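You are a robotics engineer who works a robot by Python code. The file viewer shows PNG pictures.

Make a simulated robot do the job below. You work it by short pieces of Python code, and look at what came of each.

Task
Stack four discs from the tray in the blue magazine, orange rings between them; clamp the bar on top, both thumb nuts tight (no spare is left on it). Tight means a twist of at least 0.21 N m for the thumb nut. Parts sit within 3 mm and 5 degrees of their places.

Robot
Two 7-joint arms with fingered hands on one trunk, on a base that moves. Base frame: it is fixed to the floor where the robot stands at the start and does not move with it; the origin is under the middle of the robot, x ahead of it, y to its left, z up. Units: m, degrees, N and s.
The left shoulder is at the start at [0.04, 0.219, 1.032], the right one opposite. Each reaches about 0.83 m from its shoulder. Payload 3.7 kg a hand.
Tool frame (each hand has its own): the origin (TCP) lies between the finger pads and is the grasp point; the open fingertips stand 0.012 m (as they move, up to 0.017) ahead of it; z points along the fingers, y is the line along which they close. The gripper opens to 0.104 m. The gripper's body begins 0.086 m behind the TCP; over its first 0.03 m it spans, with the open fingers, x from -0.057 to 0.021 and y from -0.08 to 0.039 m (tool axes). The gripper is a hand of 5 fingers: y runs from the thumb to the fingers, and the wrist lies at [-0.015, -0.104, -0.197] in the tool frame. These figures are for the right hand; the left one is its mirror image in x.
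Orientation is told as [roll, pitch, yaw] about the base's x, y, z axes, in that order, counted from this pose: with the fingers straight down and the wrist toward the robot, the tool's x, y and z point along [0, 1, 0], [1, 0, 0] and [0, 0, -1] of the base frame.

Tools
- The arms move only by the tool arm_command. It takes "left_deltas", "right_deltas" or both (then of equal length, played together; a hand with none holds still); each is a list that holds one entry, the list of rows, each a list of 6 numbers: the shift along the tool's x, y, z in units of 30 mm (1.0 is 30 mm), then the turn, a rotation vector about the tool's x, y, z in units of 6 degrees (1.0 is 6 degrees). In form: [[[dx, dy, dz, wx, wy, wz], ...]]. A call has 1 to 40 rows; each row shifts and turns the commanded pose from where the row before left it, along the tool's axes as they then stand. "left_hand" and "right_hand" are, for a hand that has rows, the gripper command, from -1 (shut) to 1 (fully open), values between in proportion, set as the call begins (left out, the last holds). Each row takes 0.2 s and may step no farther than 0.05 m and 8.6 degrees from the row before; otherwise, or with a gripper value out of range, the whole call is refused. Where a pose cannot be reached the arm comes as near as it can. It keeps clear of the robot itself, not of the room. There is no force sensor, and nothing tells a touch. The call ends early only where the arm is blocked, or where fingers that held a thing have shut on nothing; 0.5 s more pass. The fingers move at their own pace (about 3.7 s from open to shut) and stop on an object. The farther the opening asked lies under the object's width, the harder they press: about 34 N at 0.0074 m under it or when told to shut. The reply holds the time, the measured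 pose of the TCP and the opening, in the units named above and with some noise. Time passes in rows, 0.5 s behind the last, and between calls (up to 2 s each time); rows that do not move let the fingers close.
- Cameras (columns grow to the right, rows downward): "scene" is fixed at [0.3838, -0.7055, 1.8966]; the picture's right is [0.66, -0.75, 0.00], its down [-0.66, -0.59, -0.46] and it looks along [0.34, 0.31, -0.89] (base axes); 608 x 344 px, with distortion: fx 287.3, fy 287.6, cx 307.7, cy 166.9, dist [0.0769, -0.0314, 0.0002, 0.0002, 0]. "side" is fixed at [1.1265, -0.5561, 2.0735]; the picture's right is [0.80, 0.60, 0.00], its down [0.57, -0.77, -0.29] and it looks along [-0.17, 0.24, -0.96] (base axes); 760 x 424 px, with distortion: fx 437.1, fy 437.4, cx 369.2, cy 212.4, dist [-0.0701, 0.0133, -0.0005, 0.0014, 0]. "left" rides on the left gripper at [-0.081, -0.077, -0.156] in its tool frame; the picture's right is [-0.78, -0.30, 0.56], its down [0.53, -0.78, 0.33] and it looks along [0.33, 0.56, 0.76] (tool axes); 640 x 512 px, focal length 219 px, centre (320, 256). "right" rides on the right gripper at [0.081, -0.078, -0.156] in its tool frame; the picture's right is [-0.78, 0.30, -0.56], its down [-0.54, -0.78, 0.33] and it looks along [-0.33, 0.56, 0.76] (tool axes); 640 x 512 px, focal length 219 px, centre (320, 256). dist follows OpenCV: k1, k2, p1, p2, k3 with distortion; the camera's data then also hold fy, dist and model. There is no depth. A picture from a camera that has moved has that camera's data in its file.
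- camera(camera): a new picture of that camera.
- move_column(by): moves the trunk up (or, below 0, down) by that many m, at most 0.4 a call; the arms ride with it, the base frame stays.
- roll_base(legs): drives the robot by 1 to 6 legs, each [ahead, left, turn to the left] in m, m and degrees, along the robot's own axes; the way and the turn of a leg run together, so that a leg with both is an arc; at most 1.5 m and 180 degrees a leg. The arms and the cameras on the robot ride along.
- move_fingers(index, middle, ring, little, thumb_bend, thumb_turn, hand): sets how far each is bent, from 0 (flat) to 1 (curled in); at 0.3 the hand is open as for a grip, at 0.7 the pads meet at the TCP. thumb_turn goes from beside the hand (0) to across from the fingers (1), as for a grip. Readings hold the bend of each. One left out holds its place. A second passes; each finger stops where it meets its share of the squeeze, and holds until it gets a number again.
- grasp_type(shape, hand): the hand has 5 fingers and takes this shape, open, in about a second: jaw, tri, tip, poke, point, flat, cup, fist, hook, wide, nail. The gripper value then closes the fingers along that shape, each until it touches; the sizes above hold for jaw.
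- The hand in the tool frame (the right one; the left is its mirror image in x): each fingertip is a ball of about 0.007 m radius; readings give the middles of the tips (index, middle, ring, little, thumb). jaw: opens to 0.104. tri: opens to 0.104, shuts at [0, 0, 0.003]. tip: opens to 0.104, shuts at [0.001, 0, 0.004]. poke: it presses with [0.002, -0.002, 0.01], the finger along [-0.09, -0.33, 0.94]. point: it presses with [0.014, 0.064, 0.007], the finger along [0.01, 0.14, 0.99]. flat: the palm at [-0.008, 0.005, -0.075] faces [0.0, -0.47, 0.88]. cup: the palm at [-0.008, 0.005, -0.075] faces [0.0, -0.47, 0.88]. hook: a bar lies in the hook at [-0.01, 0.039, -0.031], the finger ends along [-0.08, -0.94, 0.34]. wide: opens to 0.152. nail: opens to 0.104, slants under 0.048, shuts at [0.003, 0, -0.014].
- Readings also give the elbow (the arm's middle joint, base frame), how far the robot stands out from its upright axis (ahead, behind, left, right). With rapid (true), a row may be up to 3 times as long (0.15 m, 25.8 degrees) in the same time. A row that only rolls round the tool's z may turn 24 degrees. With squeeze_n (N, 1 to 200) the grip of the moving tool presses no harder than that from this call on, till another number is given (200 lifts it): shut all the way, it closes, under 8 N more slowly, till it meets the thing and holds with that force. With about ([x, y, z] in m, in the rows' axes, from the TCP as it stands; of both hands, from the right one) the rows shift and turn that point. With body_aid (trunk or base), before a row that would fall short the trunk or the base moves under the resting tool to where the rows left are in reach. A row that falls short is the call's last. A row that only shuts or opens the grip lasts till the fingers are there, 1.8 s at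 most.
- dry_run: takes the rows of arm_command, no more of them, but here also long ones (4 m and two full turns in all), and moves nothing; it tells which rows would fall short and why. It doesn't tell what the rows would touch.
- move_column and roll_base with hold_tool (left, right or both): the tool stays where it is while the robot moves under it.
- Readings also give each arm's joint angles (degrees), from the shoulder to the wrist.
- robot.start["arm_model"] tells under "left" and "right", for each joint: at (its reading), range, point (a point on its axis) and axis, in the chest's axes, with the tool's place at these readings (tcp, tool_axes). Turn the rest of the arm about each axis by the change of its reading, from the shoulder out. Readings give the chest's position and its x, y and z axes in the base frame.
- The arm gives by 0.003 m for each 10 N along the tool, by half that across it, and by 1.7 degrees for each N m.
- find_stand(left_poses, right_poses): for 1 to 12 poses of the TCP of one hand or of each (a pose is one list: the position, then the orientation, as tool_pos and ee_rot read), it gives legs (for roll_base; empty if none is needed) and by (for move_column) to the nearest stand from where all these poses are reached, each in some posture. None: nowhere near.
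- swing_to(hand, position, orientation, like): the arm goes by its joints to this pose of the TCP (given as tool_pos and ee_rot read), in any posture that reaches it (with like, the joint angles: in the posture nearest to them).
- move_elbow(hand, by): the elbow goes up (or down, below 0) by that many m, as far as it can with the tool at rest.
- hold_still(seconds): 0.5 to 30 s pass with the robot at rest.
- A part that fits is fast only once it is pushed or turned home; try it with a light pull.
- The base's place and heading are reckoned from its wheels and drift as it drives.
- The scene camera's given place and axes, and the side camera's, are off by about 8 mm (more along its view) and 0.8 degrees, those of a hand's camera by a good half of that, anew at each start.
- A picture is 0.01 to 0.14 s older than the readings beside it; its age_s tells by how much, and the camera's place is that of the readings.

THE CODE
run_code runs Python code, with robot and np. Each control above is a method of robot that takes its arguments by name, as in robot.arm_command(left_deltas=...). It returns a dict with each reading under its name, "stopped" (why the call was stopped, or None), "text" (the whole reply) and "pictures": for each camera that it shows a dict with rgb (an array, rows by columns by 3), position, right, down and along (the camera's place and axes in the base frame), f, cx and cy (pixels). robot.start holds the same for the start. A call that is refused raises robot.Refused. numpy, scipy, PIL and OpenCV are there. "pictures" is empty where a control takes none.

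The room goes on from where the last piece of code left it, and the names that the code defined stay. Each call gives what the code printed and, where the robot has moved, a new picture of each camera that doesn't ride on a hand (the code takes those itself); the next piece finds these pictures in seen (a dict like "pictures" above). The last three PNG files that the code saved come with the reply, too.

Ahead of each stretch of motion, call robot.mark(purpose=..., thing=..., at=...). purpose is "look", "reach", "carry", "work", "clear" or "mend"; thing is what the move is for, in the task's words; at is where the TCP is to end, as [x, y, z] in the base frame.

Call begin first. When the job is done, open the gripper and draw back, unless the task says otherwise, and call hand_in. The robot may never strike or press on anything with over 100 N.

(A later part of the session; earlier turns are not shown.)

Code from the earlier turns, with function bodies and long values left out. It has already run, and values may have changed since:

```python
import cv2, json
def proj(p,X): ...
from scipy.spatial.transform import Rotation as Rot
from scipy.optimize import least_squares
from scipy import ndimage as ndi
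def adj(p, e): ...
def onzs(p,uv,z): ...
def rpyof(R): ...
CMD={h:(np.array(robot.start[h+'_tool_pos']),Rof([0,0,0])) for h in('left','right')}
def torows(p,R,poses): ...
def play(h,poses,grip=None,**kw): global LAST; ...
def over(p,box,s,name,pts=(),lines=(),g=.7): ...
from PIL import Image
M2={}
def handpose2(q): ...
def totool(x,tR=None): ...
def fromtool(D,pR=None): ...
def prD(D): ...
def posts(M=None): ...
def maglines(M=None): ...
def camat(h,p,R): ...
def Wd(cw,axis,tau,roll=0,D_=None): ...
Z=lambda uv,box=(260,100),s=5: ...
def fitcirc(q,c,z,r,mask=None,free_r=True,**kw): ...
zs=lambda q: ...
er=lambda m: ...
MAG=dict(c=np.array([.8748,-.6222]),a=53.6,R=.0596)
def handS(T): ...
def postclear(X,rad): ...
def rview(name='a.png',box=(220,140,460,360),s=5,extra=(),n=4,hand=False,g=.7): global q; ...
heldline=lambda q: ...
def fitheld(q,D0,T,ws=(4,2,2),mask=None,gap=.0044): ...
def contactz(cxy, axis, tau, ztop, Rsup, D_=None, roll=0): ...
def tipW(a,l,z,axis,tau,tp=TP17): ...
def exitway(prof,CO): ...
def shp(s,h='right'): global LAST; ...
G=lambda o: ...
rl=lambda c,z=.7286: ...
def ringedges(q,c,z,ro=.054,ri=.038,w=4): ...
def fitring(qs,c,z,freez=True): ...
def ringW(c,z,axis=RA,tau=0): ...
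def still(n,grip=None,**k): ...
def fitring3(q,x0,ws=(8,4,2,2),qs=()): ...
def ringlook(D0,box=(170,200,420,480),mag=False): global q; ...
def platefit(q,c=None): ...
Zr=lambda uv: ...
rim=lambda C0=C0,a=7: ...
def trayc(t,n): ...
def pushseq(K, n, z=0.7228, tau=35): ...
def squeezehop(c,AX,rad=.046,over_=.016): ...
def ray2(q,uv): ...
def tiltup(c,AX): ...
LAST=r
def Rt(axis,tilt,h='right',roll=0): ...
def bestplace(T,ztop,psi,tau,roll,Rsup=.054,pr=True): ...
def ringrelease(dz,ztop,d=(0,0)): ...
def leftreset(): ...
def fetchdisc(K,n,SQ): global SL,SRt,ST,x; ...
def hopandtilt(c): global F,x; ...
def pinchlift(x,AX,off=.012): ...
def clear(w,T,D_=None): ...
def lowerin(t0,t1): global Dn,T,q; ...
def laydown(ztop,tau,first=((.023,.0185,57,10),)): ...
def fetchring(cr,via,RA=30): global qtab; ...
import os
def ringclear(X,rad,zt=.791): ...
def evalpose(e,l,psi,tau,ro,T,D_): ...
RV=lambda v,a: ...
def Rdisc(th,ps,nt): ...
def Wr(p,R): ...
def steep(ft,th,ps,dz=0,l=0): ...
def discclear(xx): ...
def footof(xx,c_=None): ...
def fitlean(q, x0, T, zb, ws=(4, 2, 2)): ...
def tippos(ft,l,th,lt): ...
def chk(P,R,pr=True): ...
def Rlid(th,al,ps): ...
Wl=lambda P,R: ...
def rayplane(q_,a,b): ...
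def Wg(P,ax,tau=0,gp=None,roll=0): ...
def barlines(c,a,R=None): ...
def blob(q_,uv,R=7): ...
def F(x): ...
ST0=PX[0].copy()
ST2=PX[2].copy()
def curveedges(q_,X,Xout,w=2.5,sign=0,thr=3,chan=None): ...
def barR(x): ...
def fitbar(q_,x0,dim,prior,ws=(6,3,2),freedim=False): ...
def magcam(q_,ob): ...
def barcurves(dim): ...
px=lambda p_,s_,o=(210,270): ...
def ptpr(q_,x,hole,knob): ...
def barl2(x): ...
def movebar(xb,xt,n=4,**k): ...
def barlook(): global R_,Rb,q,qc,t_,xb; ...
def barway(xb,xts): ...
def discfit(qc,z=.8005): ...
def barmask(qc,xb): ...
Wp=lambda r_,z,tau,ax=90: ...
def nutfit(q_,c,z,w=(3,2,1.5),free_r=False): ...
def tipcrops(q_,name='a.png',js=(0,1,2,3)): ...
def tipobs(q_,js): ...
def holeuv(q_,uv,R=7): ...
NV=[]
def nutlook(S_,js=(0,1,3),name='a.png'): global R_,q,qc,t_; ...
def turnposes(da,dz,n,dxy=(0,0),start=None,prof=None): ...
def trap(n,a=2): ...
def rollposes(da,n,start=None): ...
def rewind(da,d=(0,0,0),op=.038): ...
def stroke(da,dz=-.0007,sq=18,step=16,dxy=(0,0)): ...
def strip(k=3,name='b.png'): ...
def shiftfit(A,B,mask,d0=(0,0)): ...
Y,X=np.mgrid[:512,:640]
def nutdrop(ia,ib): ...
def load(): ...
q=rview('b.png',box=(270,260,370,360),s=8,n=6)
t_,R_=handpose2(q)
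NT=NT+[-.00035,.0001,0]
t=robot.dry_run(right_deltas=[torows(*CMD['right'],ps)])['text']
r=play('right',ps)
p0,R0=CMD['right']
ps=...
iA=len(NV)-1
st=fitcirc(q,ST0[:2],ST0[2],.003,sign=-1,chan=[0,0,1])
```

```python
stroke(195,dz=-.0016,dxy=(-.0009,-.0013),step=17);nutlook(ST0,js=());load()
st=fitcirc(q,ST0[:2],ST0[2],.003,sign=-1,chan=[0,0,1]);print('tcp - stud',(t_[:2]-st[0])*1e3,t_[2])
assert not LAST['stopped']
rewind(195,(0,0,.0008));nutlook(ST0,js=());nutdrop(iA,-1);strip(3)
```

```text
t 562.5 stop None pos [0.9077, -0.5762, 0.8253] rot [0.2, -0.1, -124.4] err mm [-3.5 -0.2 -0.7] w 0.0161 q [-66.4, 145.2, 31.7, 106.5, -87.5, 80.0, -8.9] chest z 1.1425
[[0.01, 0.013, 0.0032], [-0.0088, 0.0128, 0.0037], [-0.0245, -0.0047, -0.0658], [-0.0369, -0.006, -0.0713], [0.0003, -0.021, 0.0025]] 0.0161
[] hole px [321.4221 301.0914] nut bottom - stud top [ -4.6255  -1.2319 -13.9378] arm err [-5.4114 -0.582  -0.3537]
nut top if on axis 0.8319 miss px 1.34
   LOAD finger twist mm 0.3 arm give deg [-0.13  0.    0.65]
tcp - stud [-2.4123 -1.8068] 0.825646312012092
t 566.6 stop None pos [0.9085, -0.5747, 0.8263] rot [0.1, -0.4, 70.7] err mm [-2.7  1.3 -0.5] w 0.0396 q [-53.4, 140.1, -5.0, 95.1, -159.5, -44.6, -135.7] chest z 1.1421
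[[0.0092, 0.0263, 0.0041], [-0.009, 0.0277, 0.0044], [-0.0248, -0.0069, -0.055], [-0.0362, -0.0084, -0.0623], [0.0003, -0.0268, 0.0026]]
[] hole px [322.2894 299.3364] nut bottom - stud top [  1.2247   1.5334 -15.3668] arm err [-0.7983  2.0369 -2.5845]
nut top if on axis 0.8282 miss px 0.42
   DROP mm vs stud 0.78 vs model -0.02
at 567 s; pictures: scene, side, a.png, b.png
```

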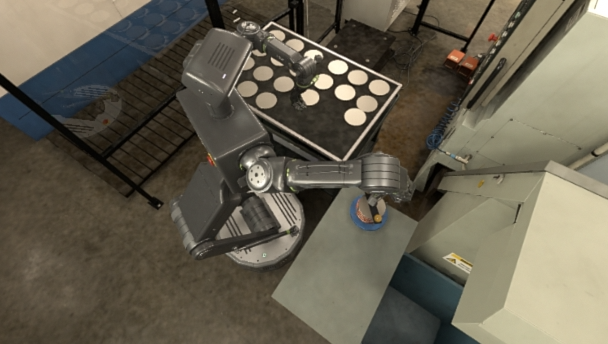

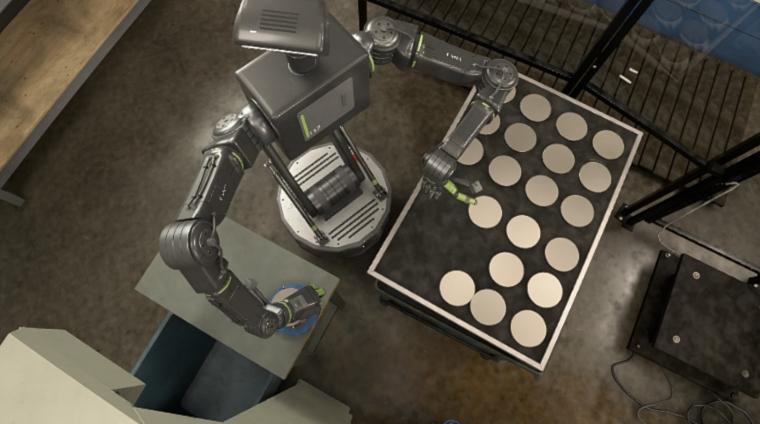

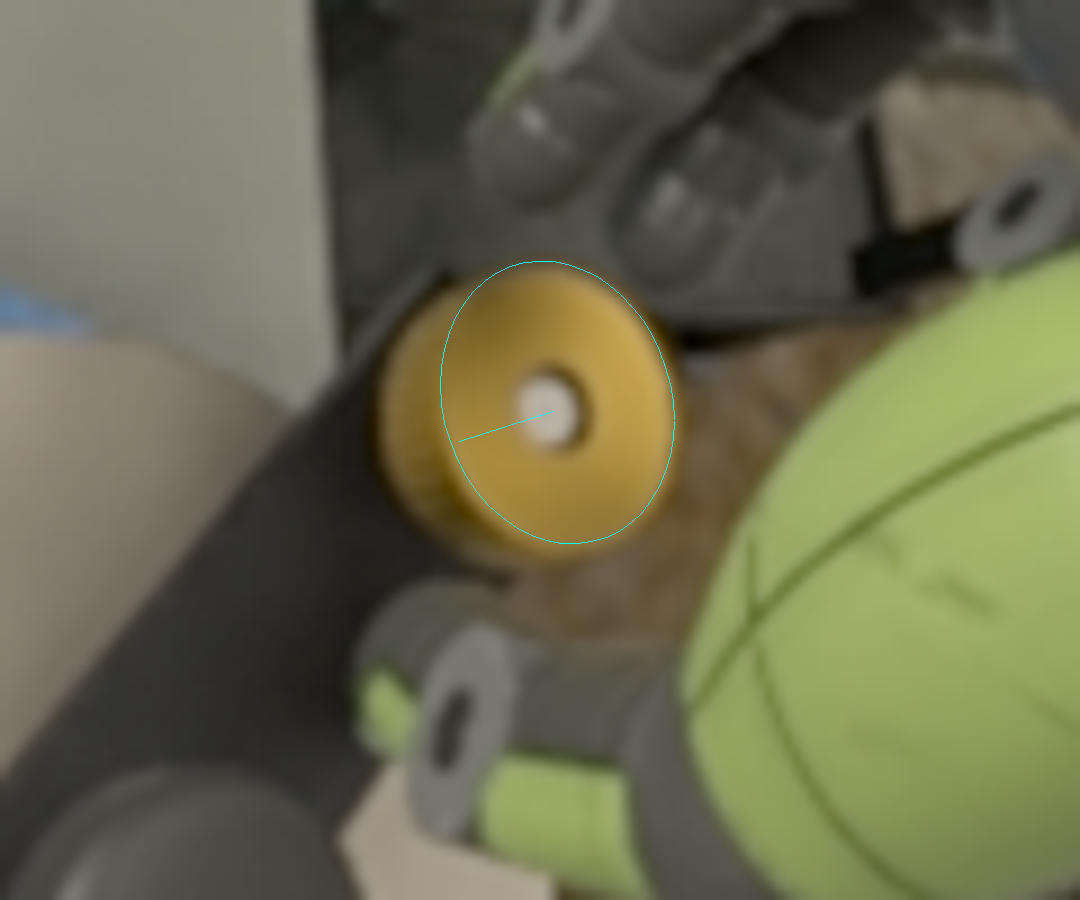

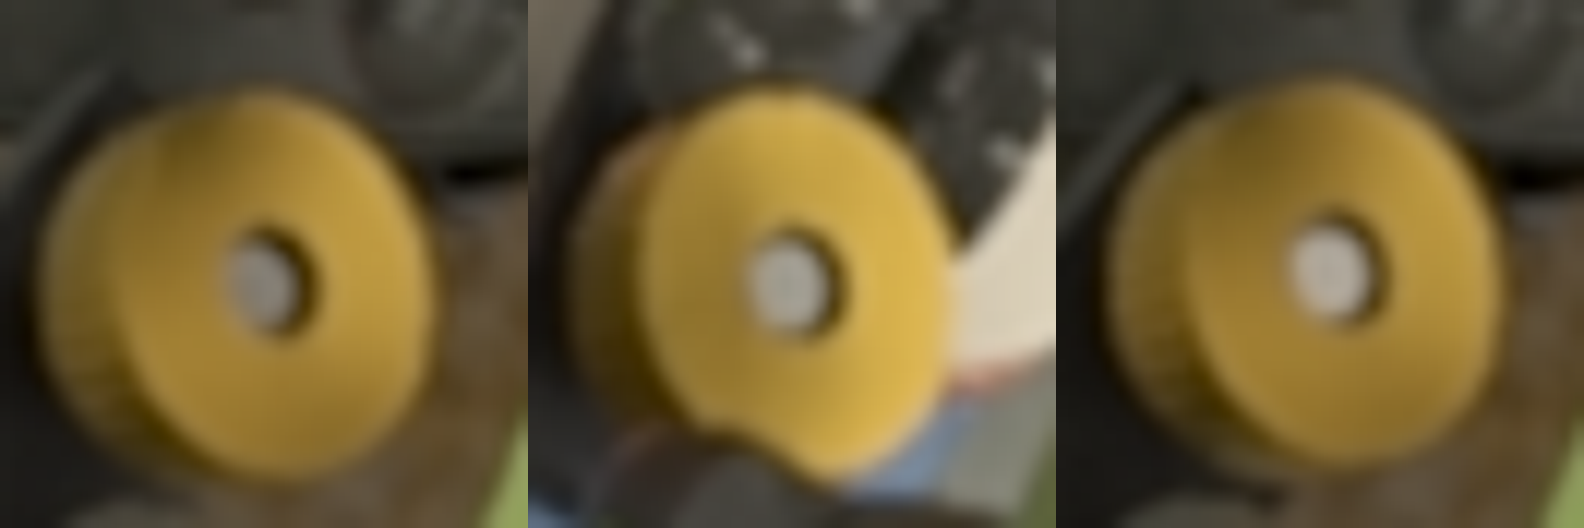

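```python
def nutdrop2(ia,ib):
    A,B=NV[ia][0],NV[ib][0];S_=ST2 if np.linalg.norm(NV[ia][2][0][:2]-ST2[:2])<.02 else ST0
    def ctr(q_):
        m=(q_['fl']@[.6,.4,-1.]>35)&(np.hypot(X-320,Y-300)<28);m=ndi.binary_fill_holes(m);return np.array([X[m].mean(),Y[m].mean()]),m.astype(np.uint8)
    (ca,m),(cb,_)=ctr(A),ctr(B);d0=cb-ca
    c_=proj(A,np.r_[fitcirc(A,S_[:2],S_[2],.003,sign=-1,chan=[0,0,1])[0],S_[2]]);rr=np.hypot((X-c_[0])*1.15,Y-c_[1]);ye=lambda q_:dict(fl=np.repeat((q_['fl']@[.6,.4,-1.])[...,None],3,2))
    rim_=(cv2.dilate(m,np.ones((5,5),np.uint8))-cv2.erode(m,np.ones((7,7),np.uint8)))>0
    a=shiftfit(A,B,rr<3.6,d0);b=shiftfit(ye(A),ye(B),rim_,d0);v=proj(A,S_)-proj(A,S_+[0,0,.001]);o=(b-a)@v/(v@v);print('   DROP %.2f'%o);return o
for it in range(5):
    stroke(188 if it==0 else 193,dz=-.0007,dxy=(.0004*(it==0),.0002*(it==0)),step=19);nutlook(ST0,js=());tw_,ye_=load()
    if abs(tw_)>2.4 or abs(ye_)>1.15 or LAST['stopped']:break
    rewind(193);nutlook(ST0,js=());d2=nutdrop2(-3,-1);nutdrop2(iA,-1)
    if d2<.15 or LAST['stopped']:break
strip(4)
```

```text
t 571.0 stop None pos [0.9078, -0.5727, 0.8252] rot [0.1, 0.2, -117.9] err mm [-3.8  3.1 -0.9] w 0.019 q [-66.7, 143.5, 33.1, 109.3, -92.7, 80.7, -11.5] chest z 1.141
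[[0.0089, 0.0157, 0.0039], [-0.0081, 0.0164, 0.0036], [-0.0245, -0.0043, -0.0664], [-0.0374, -0.0051, -0.0707], [-0.0001, -0.018, 0.0037]] 0.019
[] hole px [321.9967 298.0311] nut bottom - stud top [ -1.1195   0.5574 -14.881 ] arm err [-2.3445  1.0239 -1.395 ]
nut top if on axis 0.8280 miss px 0.20
   LOAD finger twist mm 0.5 arm give deg [ 0.11 -0.18  0.26]
t 575.1 stop None pos [0.9101, -0.5731, 0.8253] rot [-0.1, 0.0, 75.8] err mm [-1.5  2.7 -0.8] w 0.0385 q [-54.9, 141.9, -4.8, 93.1, -160.5, -47.6, -138.3] chest z 1.142
[[0.009, 0.0261, 0.0033], [-0.0088, 0.0267, 0.0041], [-0.0245, -0.0069, -0.0547], [-0.0364, -0.008, -0.0614], [0.0001, -0.027, 0.0025]]
[] hole px [323.3935 298.4879] nut bottom - stud top [ -0.0718   1.0697 -15.3449] arm err [-2.5125  1.375  -1.8635]
nut top if on axis 0.8284 miss px 1.04
   DROP 0.82
   DROP 1.55
t 579.3 stop None pos [0.907, -0.573, 0.8237] rot [-0.4, -0.1, -117.4] err mm [-4.6  2.8 -1.7] w 0.0176 q [-66.4, 144.2, 32.2, 109.3, -92.4, 80.0, -11.7] chest z 1.1423
[[0.0079, 0.0174, 0.0034], [-0.0106, 0.014, 0.0042], [-0.0252, -0.0044, -0.0664], [-0.0367, -0.0053, -0.0696], [0.0, -0.0188, 0.0031]] 0.0176
[] hole px [320.2182 297.9807] nut bottom - stud top [ -2.6217   0.1757 -16.1343] arm err [-3.7412  0.677  -1.9534]
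nut top if on axis 0.8262 miss px 0.36
   LOAD finger twist mm -1.3 arm give deg [-0.02  0.28  0.74]
t 583.5 stop None pos [0.9083, -0.5735, 0.8243] rot [0.0, -0.1, 75.7] err mm [-3.3  2.3 -1.1] w 0.037 q [-55.0, 142.0, -4.9, 93.1, -160.2, -47.6, -138.3] chest z 1.1407
[[0.0092, 0.0254, 0.0039], [-0.0097, 0.0262, 0.0035], [-0.025, -0.0063, -0.0545], [-0.0373, -0.0077, -0.0625], [-0.0003, -0.0271, 0.0032]]
[] hole px [323.6149 298.867 ] nut bottom - stud top [  0.308    1.8294 -16.295 ] arm err [-2.0824  2.1286 -2.1112]
nut top if on axis 0.8286 miss px 1.15
   DROP 0.63
   DROP 2.26
t 587.7 stop None pos [0.908, -0.5737, 0.8233] rot [0.3, 0.1, -117.8] err mm [-3.6  2.1 -1.4] w 0.0181 q [-66.8, 144.0, 32.4, 109.3, -93.0, 80.0, -11.0] chest z 1.141
[[0.0103, 0.015, 0.0037], [-0.0086, 0.0146, 0.0041], [-0.0252, -0.0046, -0.0649], [-0.0366, -0.0053, -0.0708], [0.0004, -0.0185, 0.0014]] 0.0181
[] hole px [321.7494 300.0712] nut bottom - stud top [ -2.0378   0.2471 -15.9471] arm err [-3.275   0.7701 -1.0607]
nut top if on axis 0.8269 miss px 2.07
   LOAD finger twist mm 0.5 arm give deg [-0.14 -0.23  0.31]
t 591.7 stop None pos [0.9097, -0.575, 0.8237] rot [-0.3, -0.1, 75.8] err mm [-1.9  0.8 -1. ] w 0.037 q [-55.0, 141.9, -4.8, 93.1, -160.3, -47.5, -138.6] chest z 1.1408
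[[0.009, 0.0263, 0.0041], [-0.0092, 0.0258, 0.0032], [-0.0257, -0.0061, -0.0556], [-0.0359, -0.0075, -0.0621], [0.0004, -0.0268, 0.0034]]
[] hole px [323.1716 298.5034] nut bottom - stud top [  1.4421   2.2644 -15.4049] arm err [-1.0056  2.5953 -0.5235]
nut top if on axis 0.8306 miss px 1.56
   DROP 0.68
   DROP -5.16
t 596.2 stop None pos [0.9087, -0.5731, 0.8228] rot [-0.1, 0.0, -117.3] err mm [-2.9  2.7 -1.2] w 0.0196 q [-66.7, 144.2, 32.2, 109.1, -92.7, 79.7, -11.7] chest z 1.1406
[[0.0093, 0.0165, 0.0032], [-0.0104, 0.0157, 0.0039], [-0.0247, -0.0045, -0.0649], [-0.0371, -0.0058, -0.07], [0.0005, -0.0181, 0.0024]] 0.0196
[] hole px [321.4753 298.9468] nut bottom - stud top [ -0.7319  -0.545  -15.9463] arm err [-1.8906 -0.0384 -0.3635]
nut top if on axis 0.8255 miss px 0.42
   LOAD finger twist mm -1.1 arm give deg [-0.05  0.11  0.71]
t 600.4 stop None pos [0.9089, -0.5728, 0.823] rot [-0.2, -0.2, 75.5] err mm [-2.7  3.  -1. ] w 0.0391 q [-55.0, 141.4, -4.5, 93.2, -160.8, -47.2, -138.1] chest z 1.1408
[[0.0084, 0.0255, 0.0039], [-0.0091, 0.0257, 0.0041], [-0.0246, -0.0072, -0.0547], [-0.0354, -0.0081, -0.062], [0.0001, -0.028, 0.0032]]
[] hole px [322.4582 298.9912] nut bottom - stud top [ -0.4596   0.6627 -16.5966] arm err [-2.9058  0.9678 -1.0154]
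nut top if on axis 0.8249 miss px 0.63
   DROP 0.88
   DROP -5.43
t 604.9 stop None pos [0.9066, -0.5737, 0.8218] rot [-0.2, -0.1, -117.4] err mm [-5.   2.1 -1.5] w 0.0192 q [-66.4, 144.8, 31.5, 109.3, -92.3, 79.2, -11.3] chest z 1.1403
[[0.0084, 0.0171, 0.0038], [-0.0089, 0.0153, 0.0045], [-0.0257, -0.0035, -0.0659], [-0.0363, -0.0057, -0.0694], [0.0018, -0.0183, 0.0027]] 0.0192
[] hole px [320.8211 298.7581] nut bottom - stud top [ -3.8872   1.1576 -17.7659] arm err [-5.0353  1.6608 -1.4836]
nut top if on axis 0.8264 miss px 2.09
   LOAD finger twist mm -2.1 arm give deg [-0.03  0.16  0.68]
t 609.0 stop None pos [0.9094, -0.5741, 0.8223] rot [-0.4, -0.1, 76.1] err mm [-2.2  1.7 -1. ] w 0.0379 q [-55.1, 141.2, -4.0, 93.0, -161.7, -47.2, -137.6] chest z 1.1406
[[0.0085, 0.026, 0.0044], [-0.0086, 0.0254, 0.004], [-0.025, -0.0066, -0.0547], [-0.0358, -0.008, -0.0618], [-0.0003, -0.0269, 0.0029]]
[] hole px [321.4024 299.3975] nut bottom - stud top [  0.5877   0.7589 -18.0975] arm err [-1.8551  1.0789 -1.816 ]
nut top if on axis 0.8231 miss px 0.12
   DROP 0.33
   DROP -3.61
at 609 s; pictures: scene, side, a.png, b.png
```

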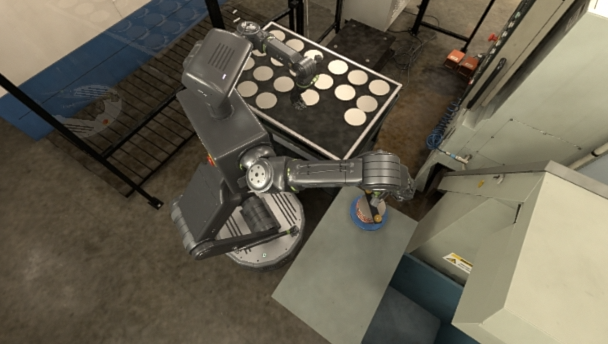

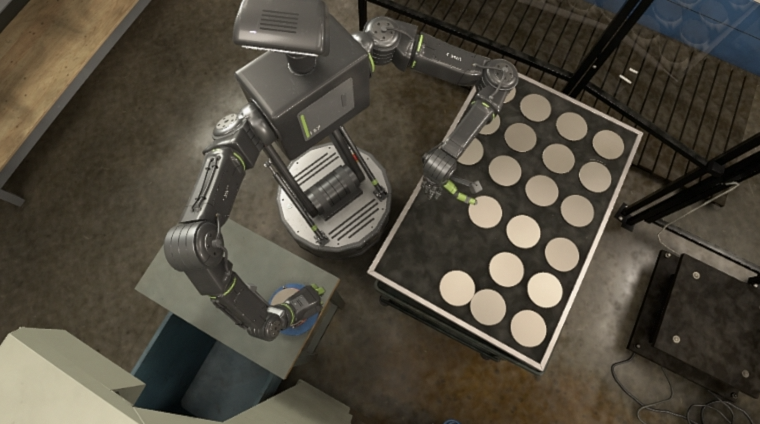

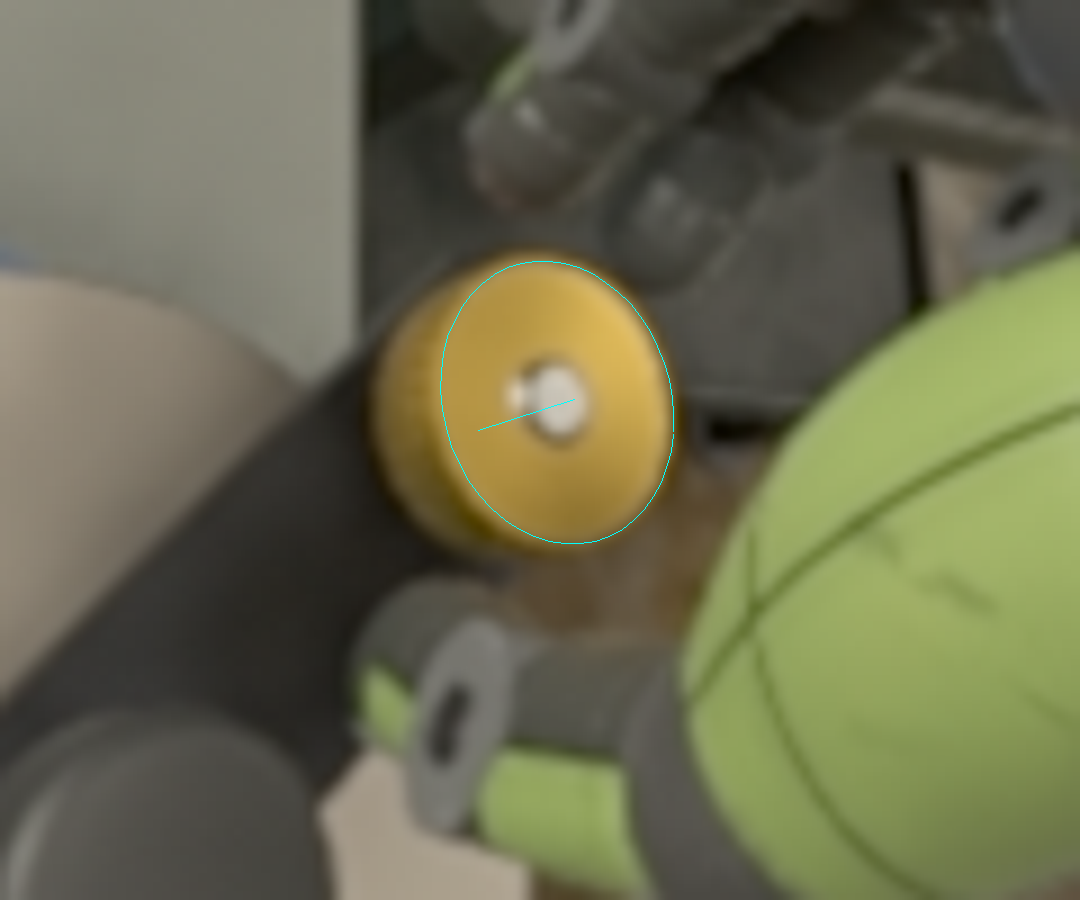

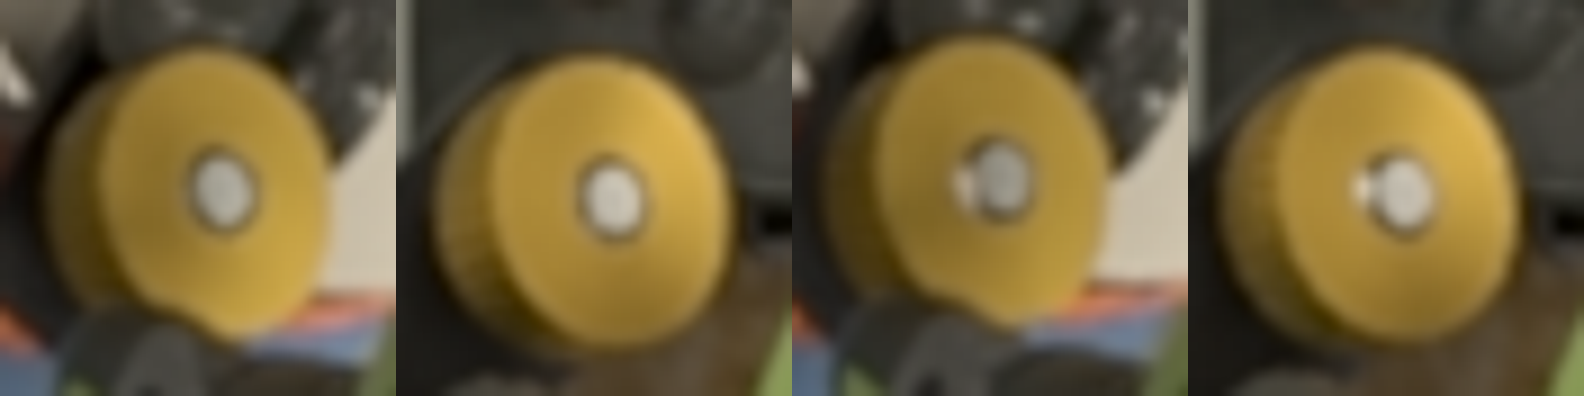

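```python
for it in range(2):
    stroke(193,dz=-.0007,dxy=(.0003*(it==0),0),step=19);nutlook(ST0,js=());tw_,ye_=load()
    if tw_>2.2 or abs(ye_)>1.15 or LAST['stopped'] or it==1:break
    rewind(193);nutlook(ST0,js=());d2=nutdrop2(-3,-1)
strip(4)
```

```text
t 613.2 stop None pos [0.9096, -0.5745, 0.8218] rot [-0.1, 0.0, -117.6] err mm [-2.3  1.3 -0.8] w 0.0172 q [-66.6, 144.8, 31.5, 108.9, -92.3, 79.0, -11.4] chest z 1.1428
[[0.009, 0.0164, 0.0044], [-0.0092, 0.0144, 0.0038], [-0.0245, -0.0035, -0.0654], [-0.0365, -0.0046, -0.07], [-0.0004, -0.0176, 0.0034]] 0.0172
[] hole px [321.039  298.8336] nut bottom - stud top [ -2.6496   1.4633 -18.6411] arm err [-4.1104  1.9354 -1.6582]
nut top if on axis 0.8241 miss px 2.13
   LOAD finger twist mm 0.3 arm give deg [0.09 0.1  0.45]
t 617.2 stop None pos [0.9105, -0.5743, 0.8215] rot [-0.2, -0.2, 75.8] err mm [-1.4  1.5 -1.1] w 0.0381 q [-55.4, 140.7, -3.5, 92.7, -162.2, -47.2, -137.1] chest z 1.1429
[[0.0091, 0.027, 0.0042], [-0.0094, 0.0255, 0.0039], [-0.025, -0.007, -0.056], [-0.0369, -0.0079, -0.0623], [0.0003, -0.0268, 0.0031]]
[] hole px [320.6099 298.2722] nut bottom - stud top [  1.2259   0.7762 -18.2263] arm err [-1.518   1.0838 -1.245 ]
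nut top if on axis 0.8231 miss px 1.09
   DROP 0.39
t 621.5 stop None pos [0.9128, -0.5781, 0.8203] rot [0.6, -0.2, -117.6] err mm [ 0.9 -2.3 -1.6] w 0.0177 q [-66.6, 145.0, 31.2, 108.6, -92.7, 78.7, -10.9] chest z 1.1429
[[0.0078, 0.0111, 0.0023], [-0.0104, 0.0158, 0.0032], [-0.0257, -0.0045, -0.0658], [-0.0367, -0.006, -0.0708], [0.0126, -0.0067, -0.0007]] 0.0177
[] hole px [323.8634 298.0471] nut bottom - stud top [  3.1681  -3.7953 -20.1277] arm err [ 1.5968 -3.231  -2.4401]
nut top if on axis 0.8211 miss px 5.19
   LOAD finger twist mm -13.9 arm give deg [-0.32 -0.38  0.43]
at 622 s; pictures: scene, side, a.png, b.png
```

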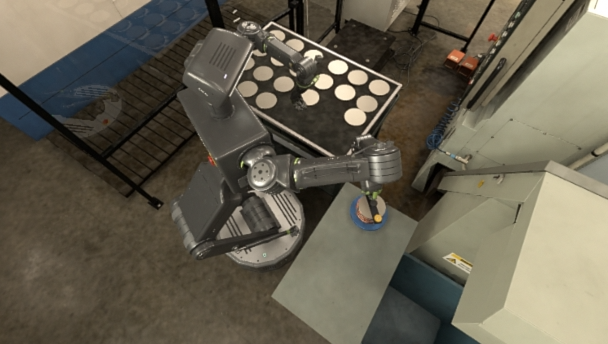

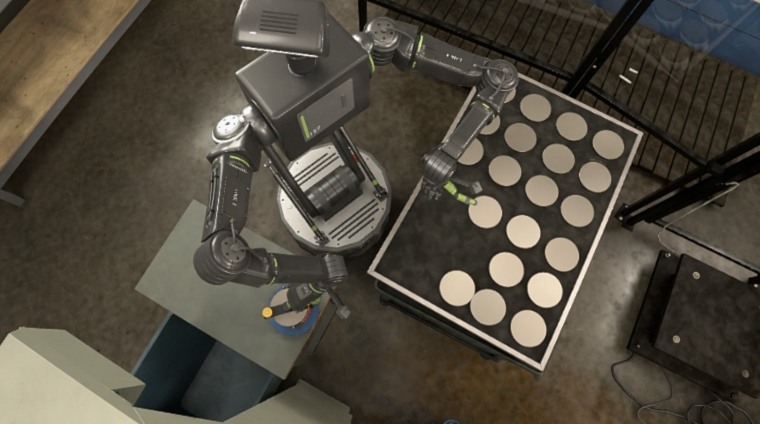

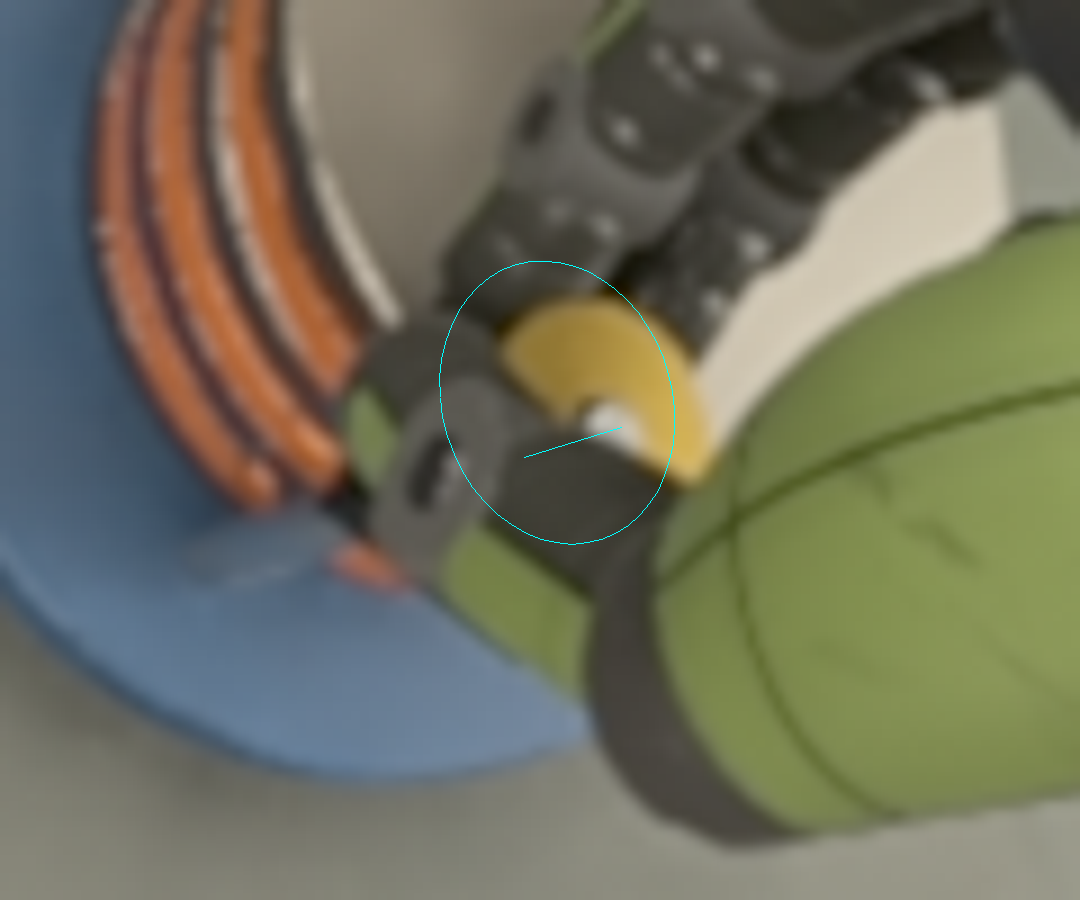

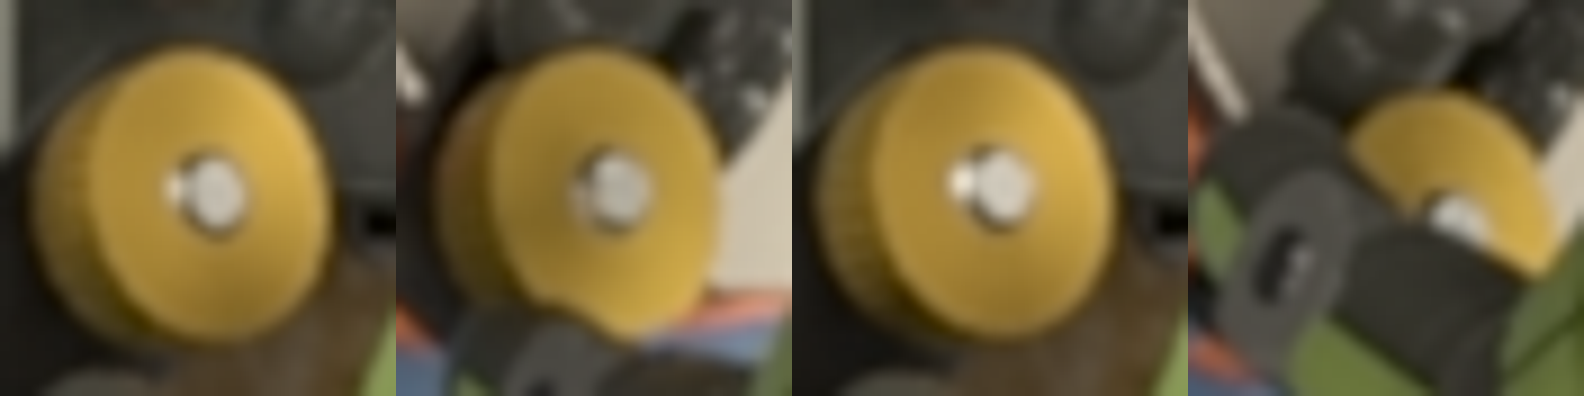

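```python
p0,R0=CMD['right']
ps=[(p0,R0)]+turnposes(60,0,10,(-.0003,-.0003),prof=trap(10));r=play('right',ps,grip=G(.038));print(r['right_fingertips'])
nutlook(ST0,js=())
def studoff(S_):
    sub=q['fl'][285:315,305:340].min(2);sub=cv2.GaussianBlur(sub,(0,0),1.5);k=np.unravel_index(sub.argmax(),sub.shape);c0=onzs(q,np.array([[305.+k[1],285.+k[0]]]),S_[2])[0,:2]
    st=fitcirc(q,c0,S_[2],.003,sign=-1,chan=[0,0,1]);t,R=handpose2(q);nf=fitcirc(q,st[0],S_[2]-.003,.0138,sign=-1,chan=[1,.3,-.6],a0=rpyof(R)[2]-46-80,a1=rpyof(R)[2]-46+80,free_r=False)
    print('tcp - stud',(t[:2]-st[0])*1e3,'tcp - nut',(t[:2]-nf[0])*1e3,'tcp z',t[2]);return t[:2]-st[0]
e_=studoff(ST0)
```

```text
t 624.7 stop None pos [0.91, -0.5732, 0.8202] rot [0.0, 0.1, -57.5] err mm [-1.3  2.4 -1.7] w 0.0397 q [-57.6, 134.1, 18.0, 127.9, -138.4, 63.6, -40.0] chest z 1.1414
[[0.0092, 0.0253, 0.0043], [-0.0088, 0.0261, 0.0035], [-0.0247, -0.0074, -0.0551], [-0.0366, -0.008, -0.0623], [0.0001, -0.0263, 0.0022]]
[] hole px [321.153  300.5462] nut bottom - stud top [  0.8109   0.3436 -19.0431] arm err [-0.3496  1.1323 -1.3596]
nut top if on axis 0.8194 miss px 0.57
tcp - stud [ 1.1024 18.2585] tcp - nut [-6.956  13.9398] tcp z 0.820540352679042
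at 625 s; pictures: scene, side, a.png
```

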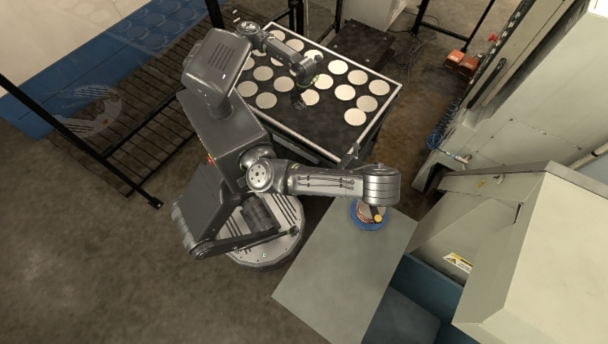

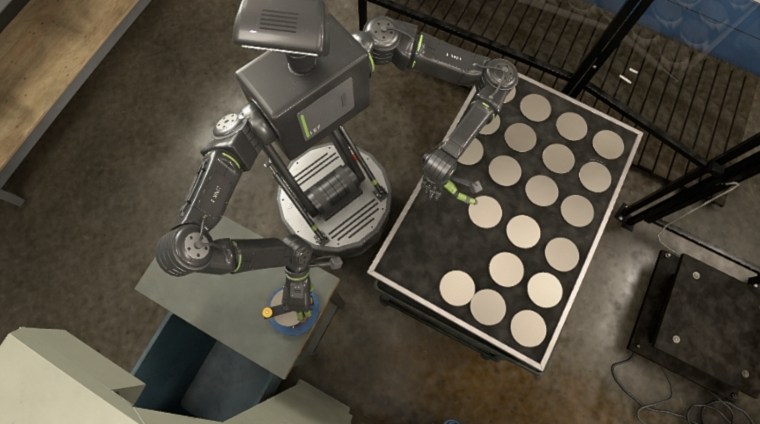

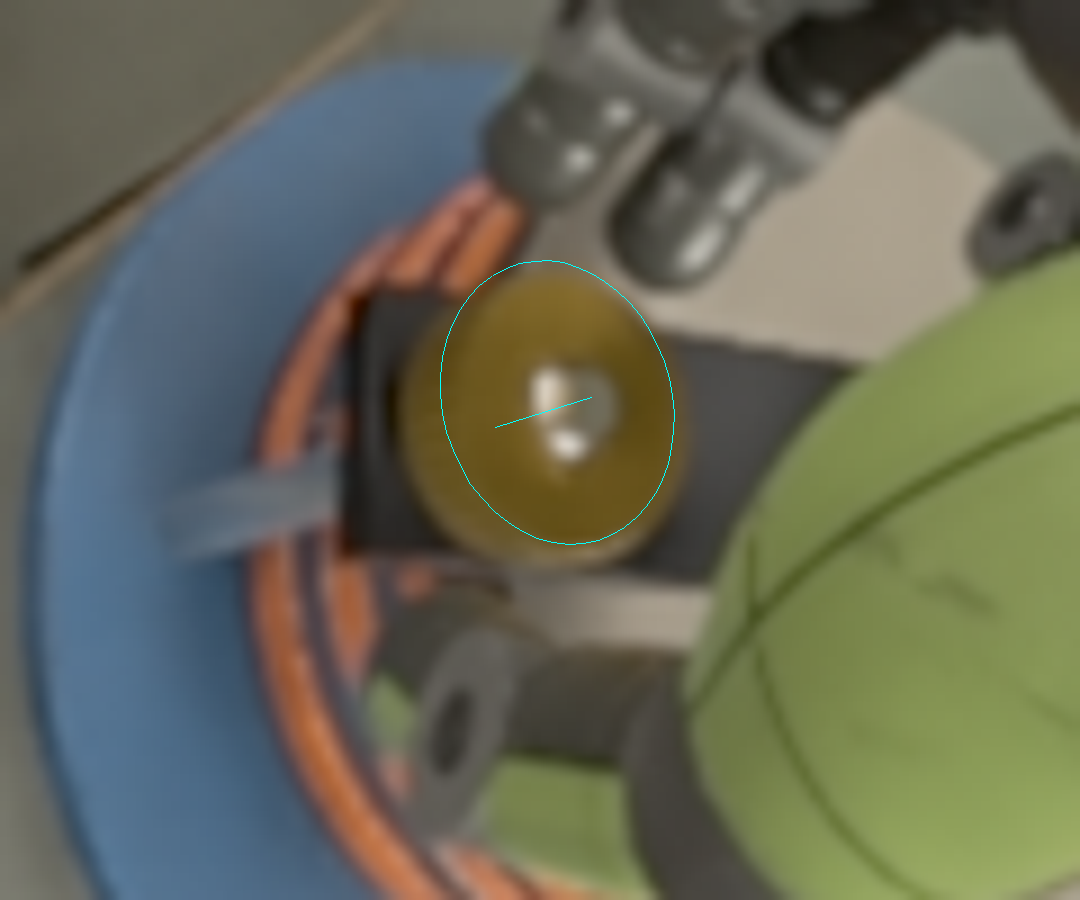

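```python
sp=onzs(q,np.array([[324.8,299.8]]),.8265)[0];e_=t_[:2]-sp[:2];print(e_*1e3,(sp-t_)@R_*1e3)
p0,R0=CMD['right'];pc=(p0+np.r_[-e_,.0008],R0)
robot.mark(purpose='work',thing='thumb nut',at=list(pc[0]))
r=play('right',[pc]*7,grip=-1,squeeze_n=30);print(r['right_fingertips']);nutlook(ST0,js=());load()
r=play('right',rollposes(-25,6));print(r['right_fingertips']);nutlook(ST0,js=());load()
def strip2(k=2,name='b.png'):
    ims=[]
    for q_,r_,c_ in NV[-k:]:
        over(q_,(290,262,355,340),9,'t.png',g=.6);ims.append(np.array(Image.open('t.png')))
    Image.fromarray(np.hstack(ims)).save(name);os.remove('t.png')
strip2(2)
```

```text
[ 1.5786 -0.5175] [-1.0624 -1.2937 -5.9561]
t 626.6 stop None pos [0.9083, -0.5743, 0.8216] rot [-0.1, 0.0, -57.7] err mm [-1.4  0.8 -1.1] w 0.0185 q [-57.3, 133.9, 17.8, 128.3, -138.4, 63.8, -39.9] chest z 1.1414
[[0.0086, 0.0153, 0.0036], [-0.0091, 0.0163, 0.0036], [-0.0246, -0.0063, -0.062], [-0.0361, -0.0076, -0.0667], [0.0005, -0.0174, 0.0025]]
[] hole px [319.2267 299.4236] nut bottom - stud top [ -1.7625  -0.122  -18.2669] arm err [-1.3367  0.1315 -1.3829]
nut top if on axis 0.8194 miss px 1.59
   LOAD finger twist mm -0.8 arm give deg [0.08 0.15 0.3 ]
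t 628.1 stop None pos [0.909, -0.5724, 0.8205] rot [0.3, -0.1, -82.1] err mm [-0.7  2.7 -2.2] w 0.0165 q [-62.4, 139.4, 26.0, 122.8, -119.6, 73.1, -25.9] chest z 1.1411
[[0.0112, 0.0154, 0.0037], [-0.0132, 0.0135, 0.004], [-0.0258, -0.0044, -0.0661], [-0.0371, -0.004, -0.0705], [-0.0056, -0.0152, 0.0023]]
[] hole px [321.6253 299.1369] nut bottom - stud top [  0.2849   2.681  -19.1148] arm err [ 0.7984  2.7786 -2.228 ]
nut top if on axis 0.8182 miss px 1.94
   LOAD finger twist mm 4.6 arm give deg [ 0.02 -0.32  1.03]
at 628 s; pictures: scene, side, a.png, b.png
```

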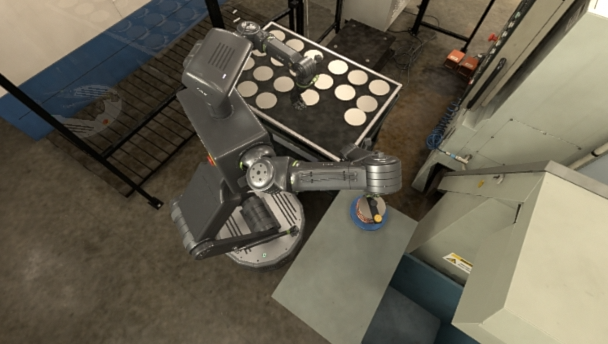

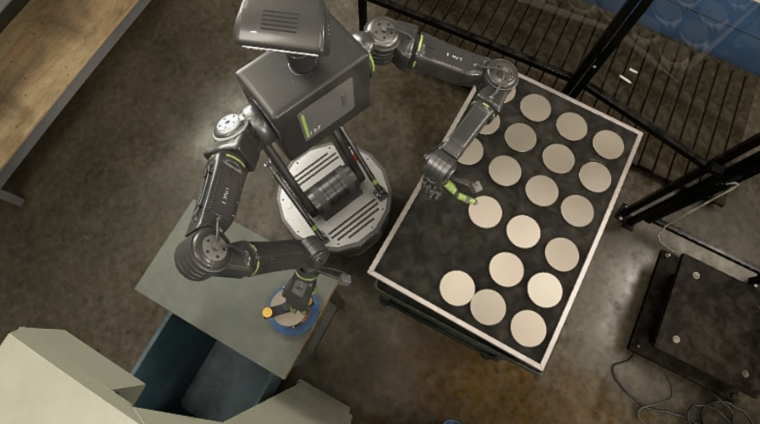

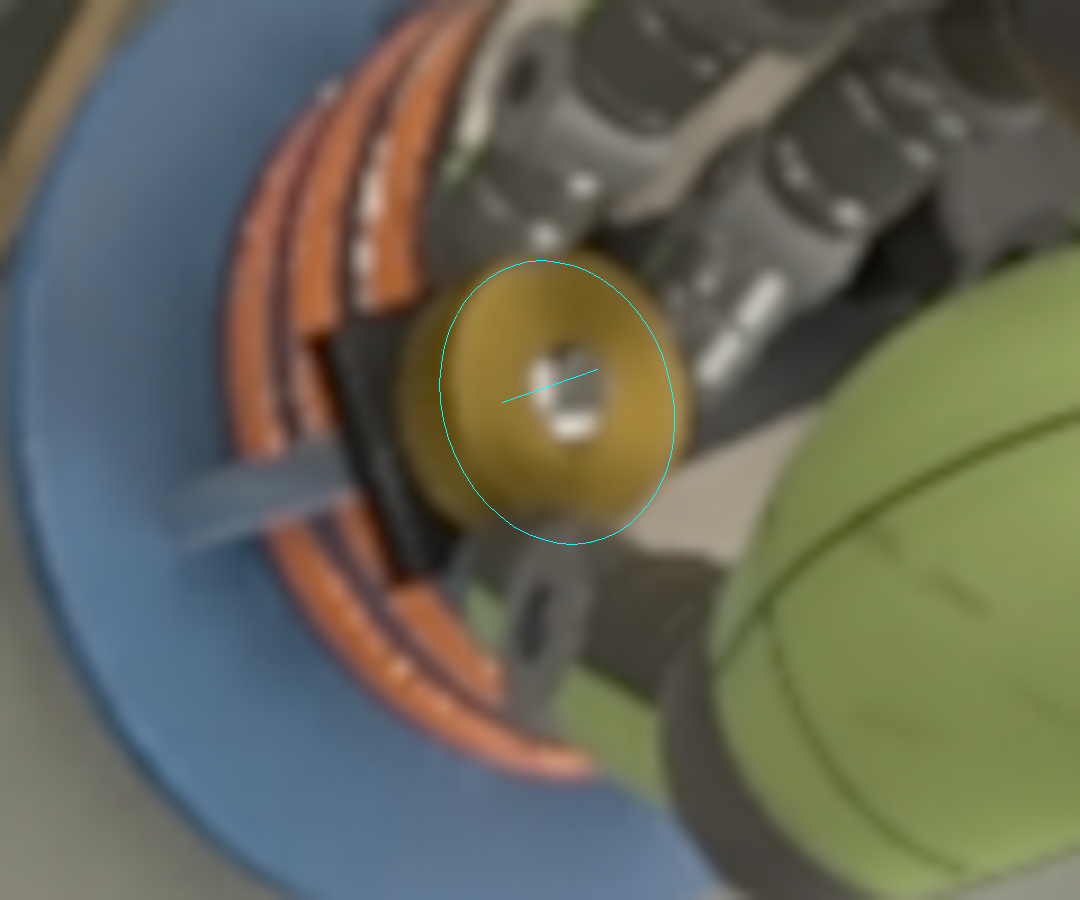

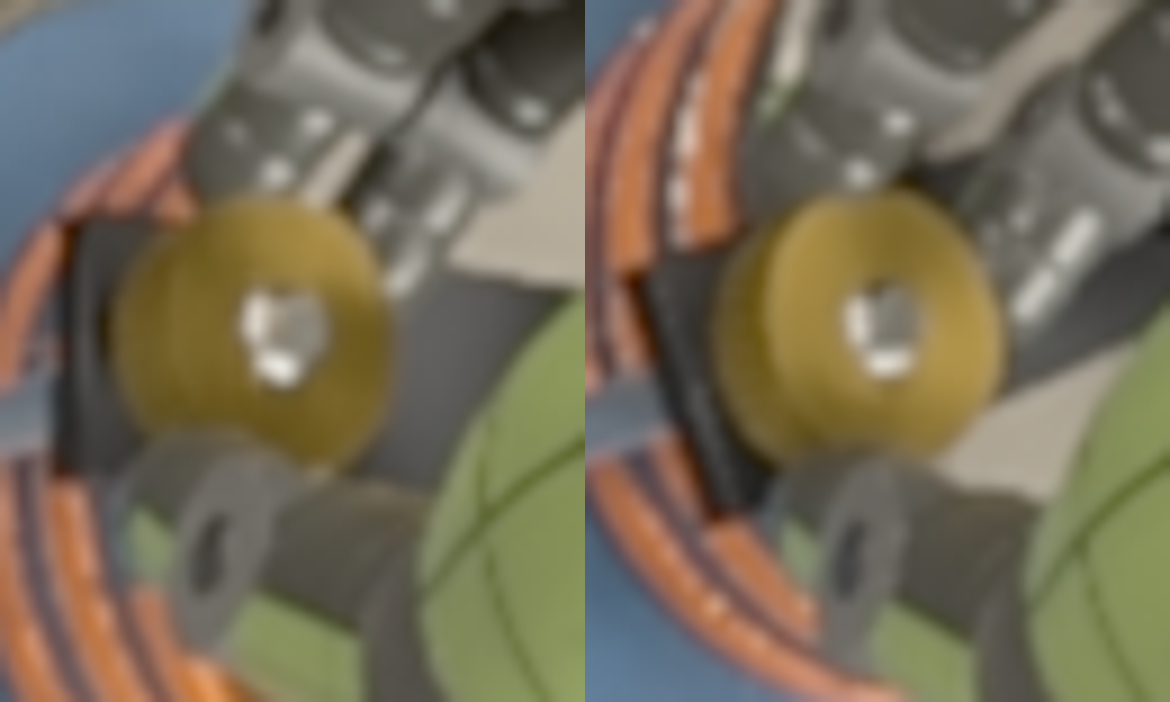

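```python
r=play('right',rollposes(-20,5));print(r['right_fingertips']);nutlook(ST0,js=());load()
r=still(1,G(.04));print(r['right_fingertips']);nutlook(ST0,js=());load()
def spring(A,B):
    # camera motion between two pictures, from corners on the table plane, the floor and the stack
    a,b=[cv2.cvtColor(q_['rgb'],cv2.COLOR_RGB2GRAY) for q_ in(A,B)];b=np.clip(b*(a.mean()/b.mean()),0,255).astype(np.uint8)
    mk=(cv2.dilate(M2['right'],np.ones((25,25),np.uint8))==0).astype(np.uint8);mk[np.hypot(X-325,Y-295)<45]=0
    p=cv2.goodFeaturesToTrack(a,300,.01,6,mask=mk);p2,st,_=cv2.calcOpticalFlowPyrLK(a,b,p,None,winSize=(11,11),maxLevel=2);p,p2=p[st[:,0]==1,0].astype(float),p2[st[:,0]==1,0].astype(float)
    zs=np.r_[np.linspace(0,.83,30)];XX=np.stack([onzs(A,p,z) for z in zs]);ok=((XX[0]-A['position'])@A['along']>0);XX,p2=XX[:,ok],p2[ok]
    onm=np.linalg.norm(onzs(A,p[ok],.77)[:,:2]-MAG['c'],axis=1)<.08
    def F(e):
        o=adj(A,e);u0=np.where(onm[:,None],proj(o,XX[25]),proj(o,XX[0]));u1=np.where(onm[:,None],proj(o,XX[-1]),proj(o,XX[26]));d=u1-u0;s=np.clip(((p2-u0)*d).sum(1)/((d*d).sum(1)+1e-9),0,1);return np.r_[(u0+s[:,None]*d-p2).ravel()/.1,e[:3]/.003]
    s=least_squares(F,np.zeros(6)+1e-5,loss='cauchy',x_scale=.001,f_scale=3);s=least_squares(F,s.x,loss='cauchy',x_scale=.001);(ta,Ra),(tb,Rb_)=handpose2(A),handpose2(adj(A,s.x))
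    print('SPRING n',len(p2),onm.sum(),'med res px',np.median(np.abs(s.fun))*.1,'tcp mm',np.round((tb-ta)*1e3,2),'rot deg',np.round(np.degrees(Rot.from_matrix(Rb_@Ra.T).as_rotvec()),2))
spring(NV[-2][0],NV[-1][0]);strip2(3)
print(np.array(NV[-1][1]['right_joint angles'])-NV[-2][1]['right_joint angles'])
```

```text
t 629.5 stop None pos [0.901, -0.5715, 0.8211] rot [-0.5, -0.2, -102.4] err mm [-8.7  3.6 -1.6] w 0.0142 q [-65.5, 142.2, 30.5, 116.1, -103.8, 78.1, -17.0] chest z 1.1414
[[0.0079, 0.0188, 0.0042], [-0.009, 0.0033, -0.0006], [-0.0258, -0.0044, -0.0661], [-0.0371, -0.004, -0.0705], [-0.0025, -0.0133, 0.0013]]
[] hole px [324.5898 300.4083] nut bottom - stud top [ -8.5789   3.1531 -19.1688] arm err [-7.7581  3.0659 -2.2916]
nut top if on axis 0.8317 miss px 10.73
   LOAD finger twist mm 2.0 arm give deg [-0.01  0.59  0.7 ]
t 631.0 stop None pos [0.9094, -0.5731, 0.8219] rot [0.1, 0.0, -102.0] err mm [-0.3  2.  -0.8] w 0.0416 q [-65.3, 142.1, 30.7, 115.6, -104.2, 77.8, -17.4] chest z 1.1416
[[0.0084, 0.0266, 0.0038], [-0.0075, 0.0314, 0.0042], [-0.0248, -0.0074, -0.0582], [-0.0361, -0.0088, -0.0613], [-0.0003, -0.0279, 0.0027]]
[] hole px [321.5812 299.1369] nut bottom - stud top [  0.402    0.0443 -17.9052] arm err [ 1.0473 -0.0496 -1.0194]
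nut top if on axis 0.8220 miss px 0.03
   LOAD finger twist mm 0.7 arm give deg [ 0.03 -0.17  1.02]
SPRING n 210 10 med res px 0.10808611830600512 tcp mm [ 7.91 -1.6   0.94] rot deg [-0.01 -0.67  0.35]
[ 0.2 -0.1  0.2 -0.5 -0.4 -0.3 -0.4]
at 631 s; pictures: scene, side, a.png, b.png
```

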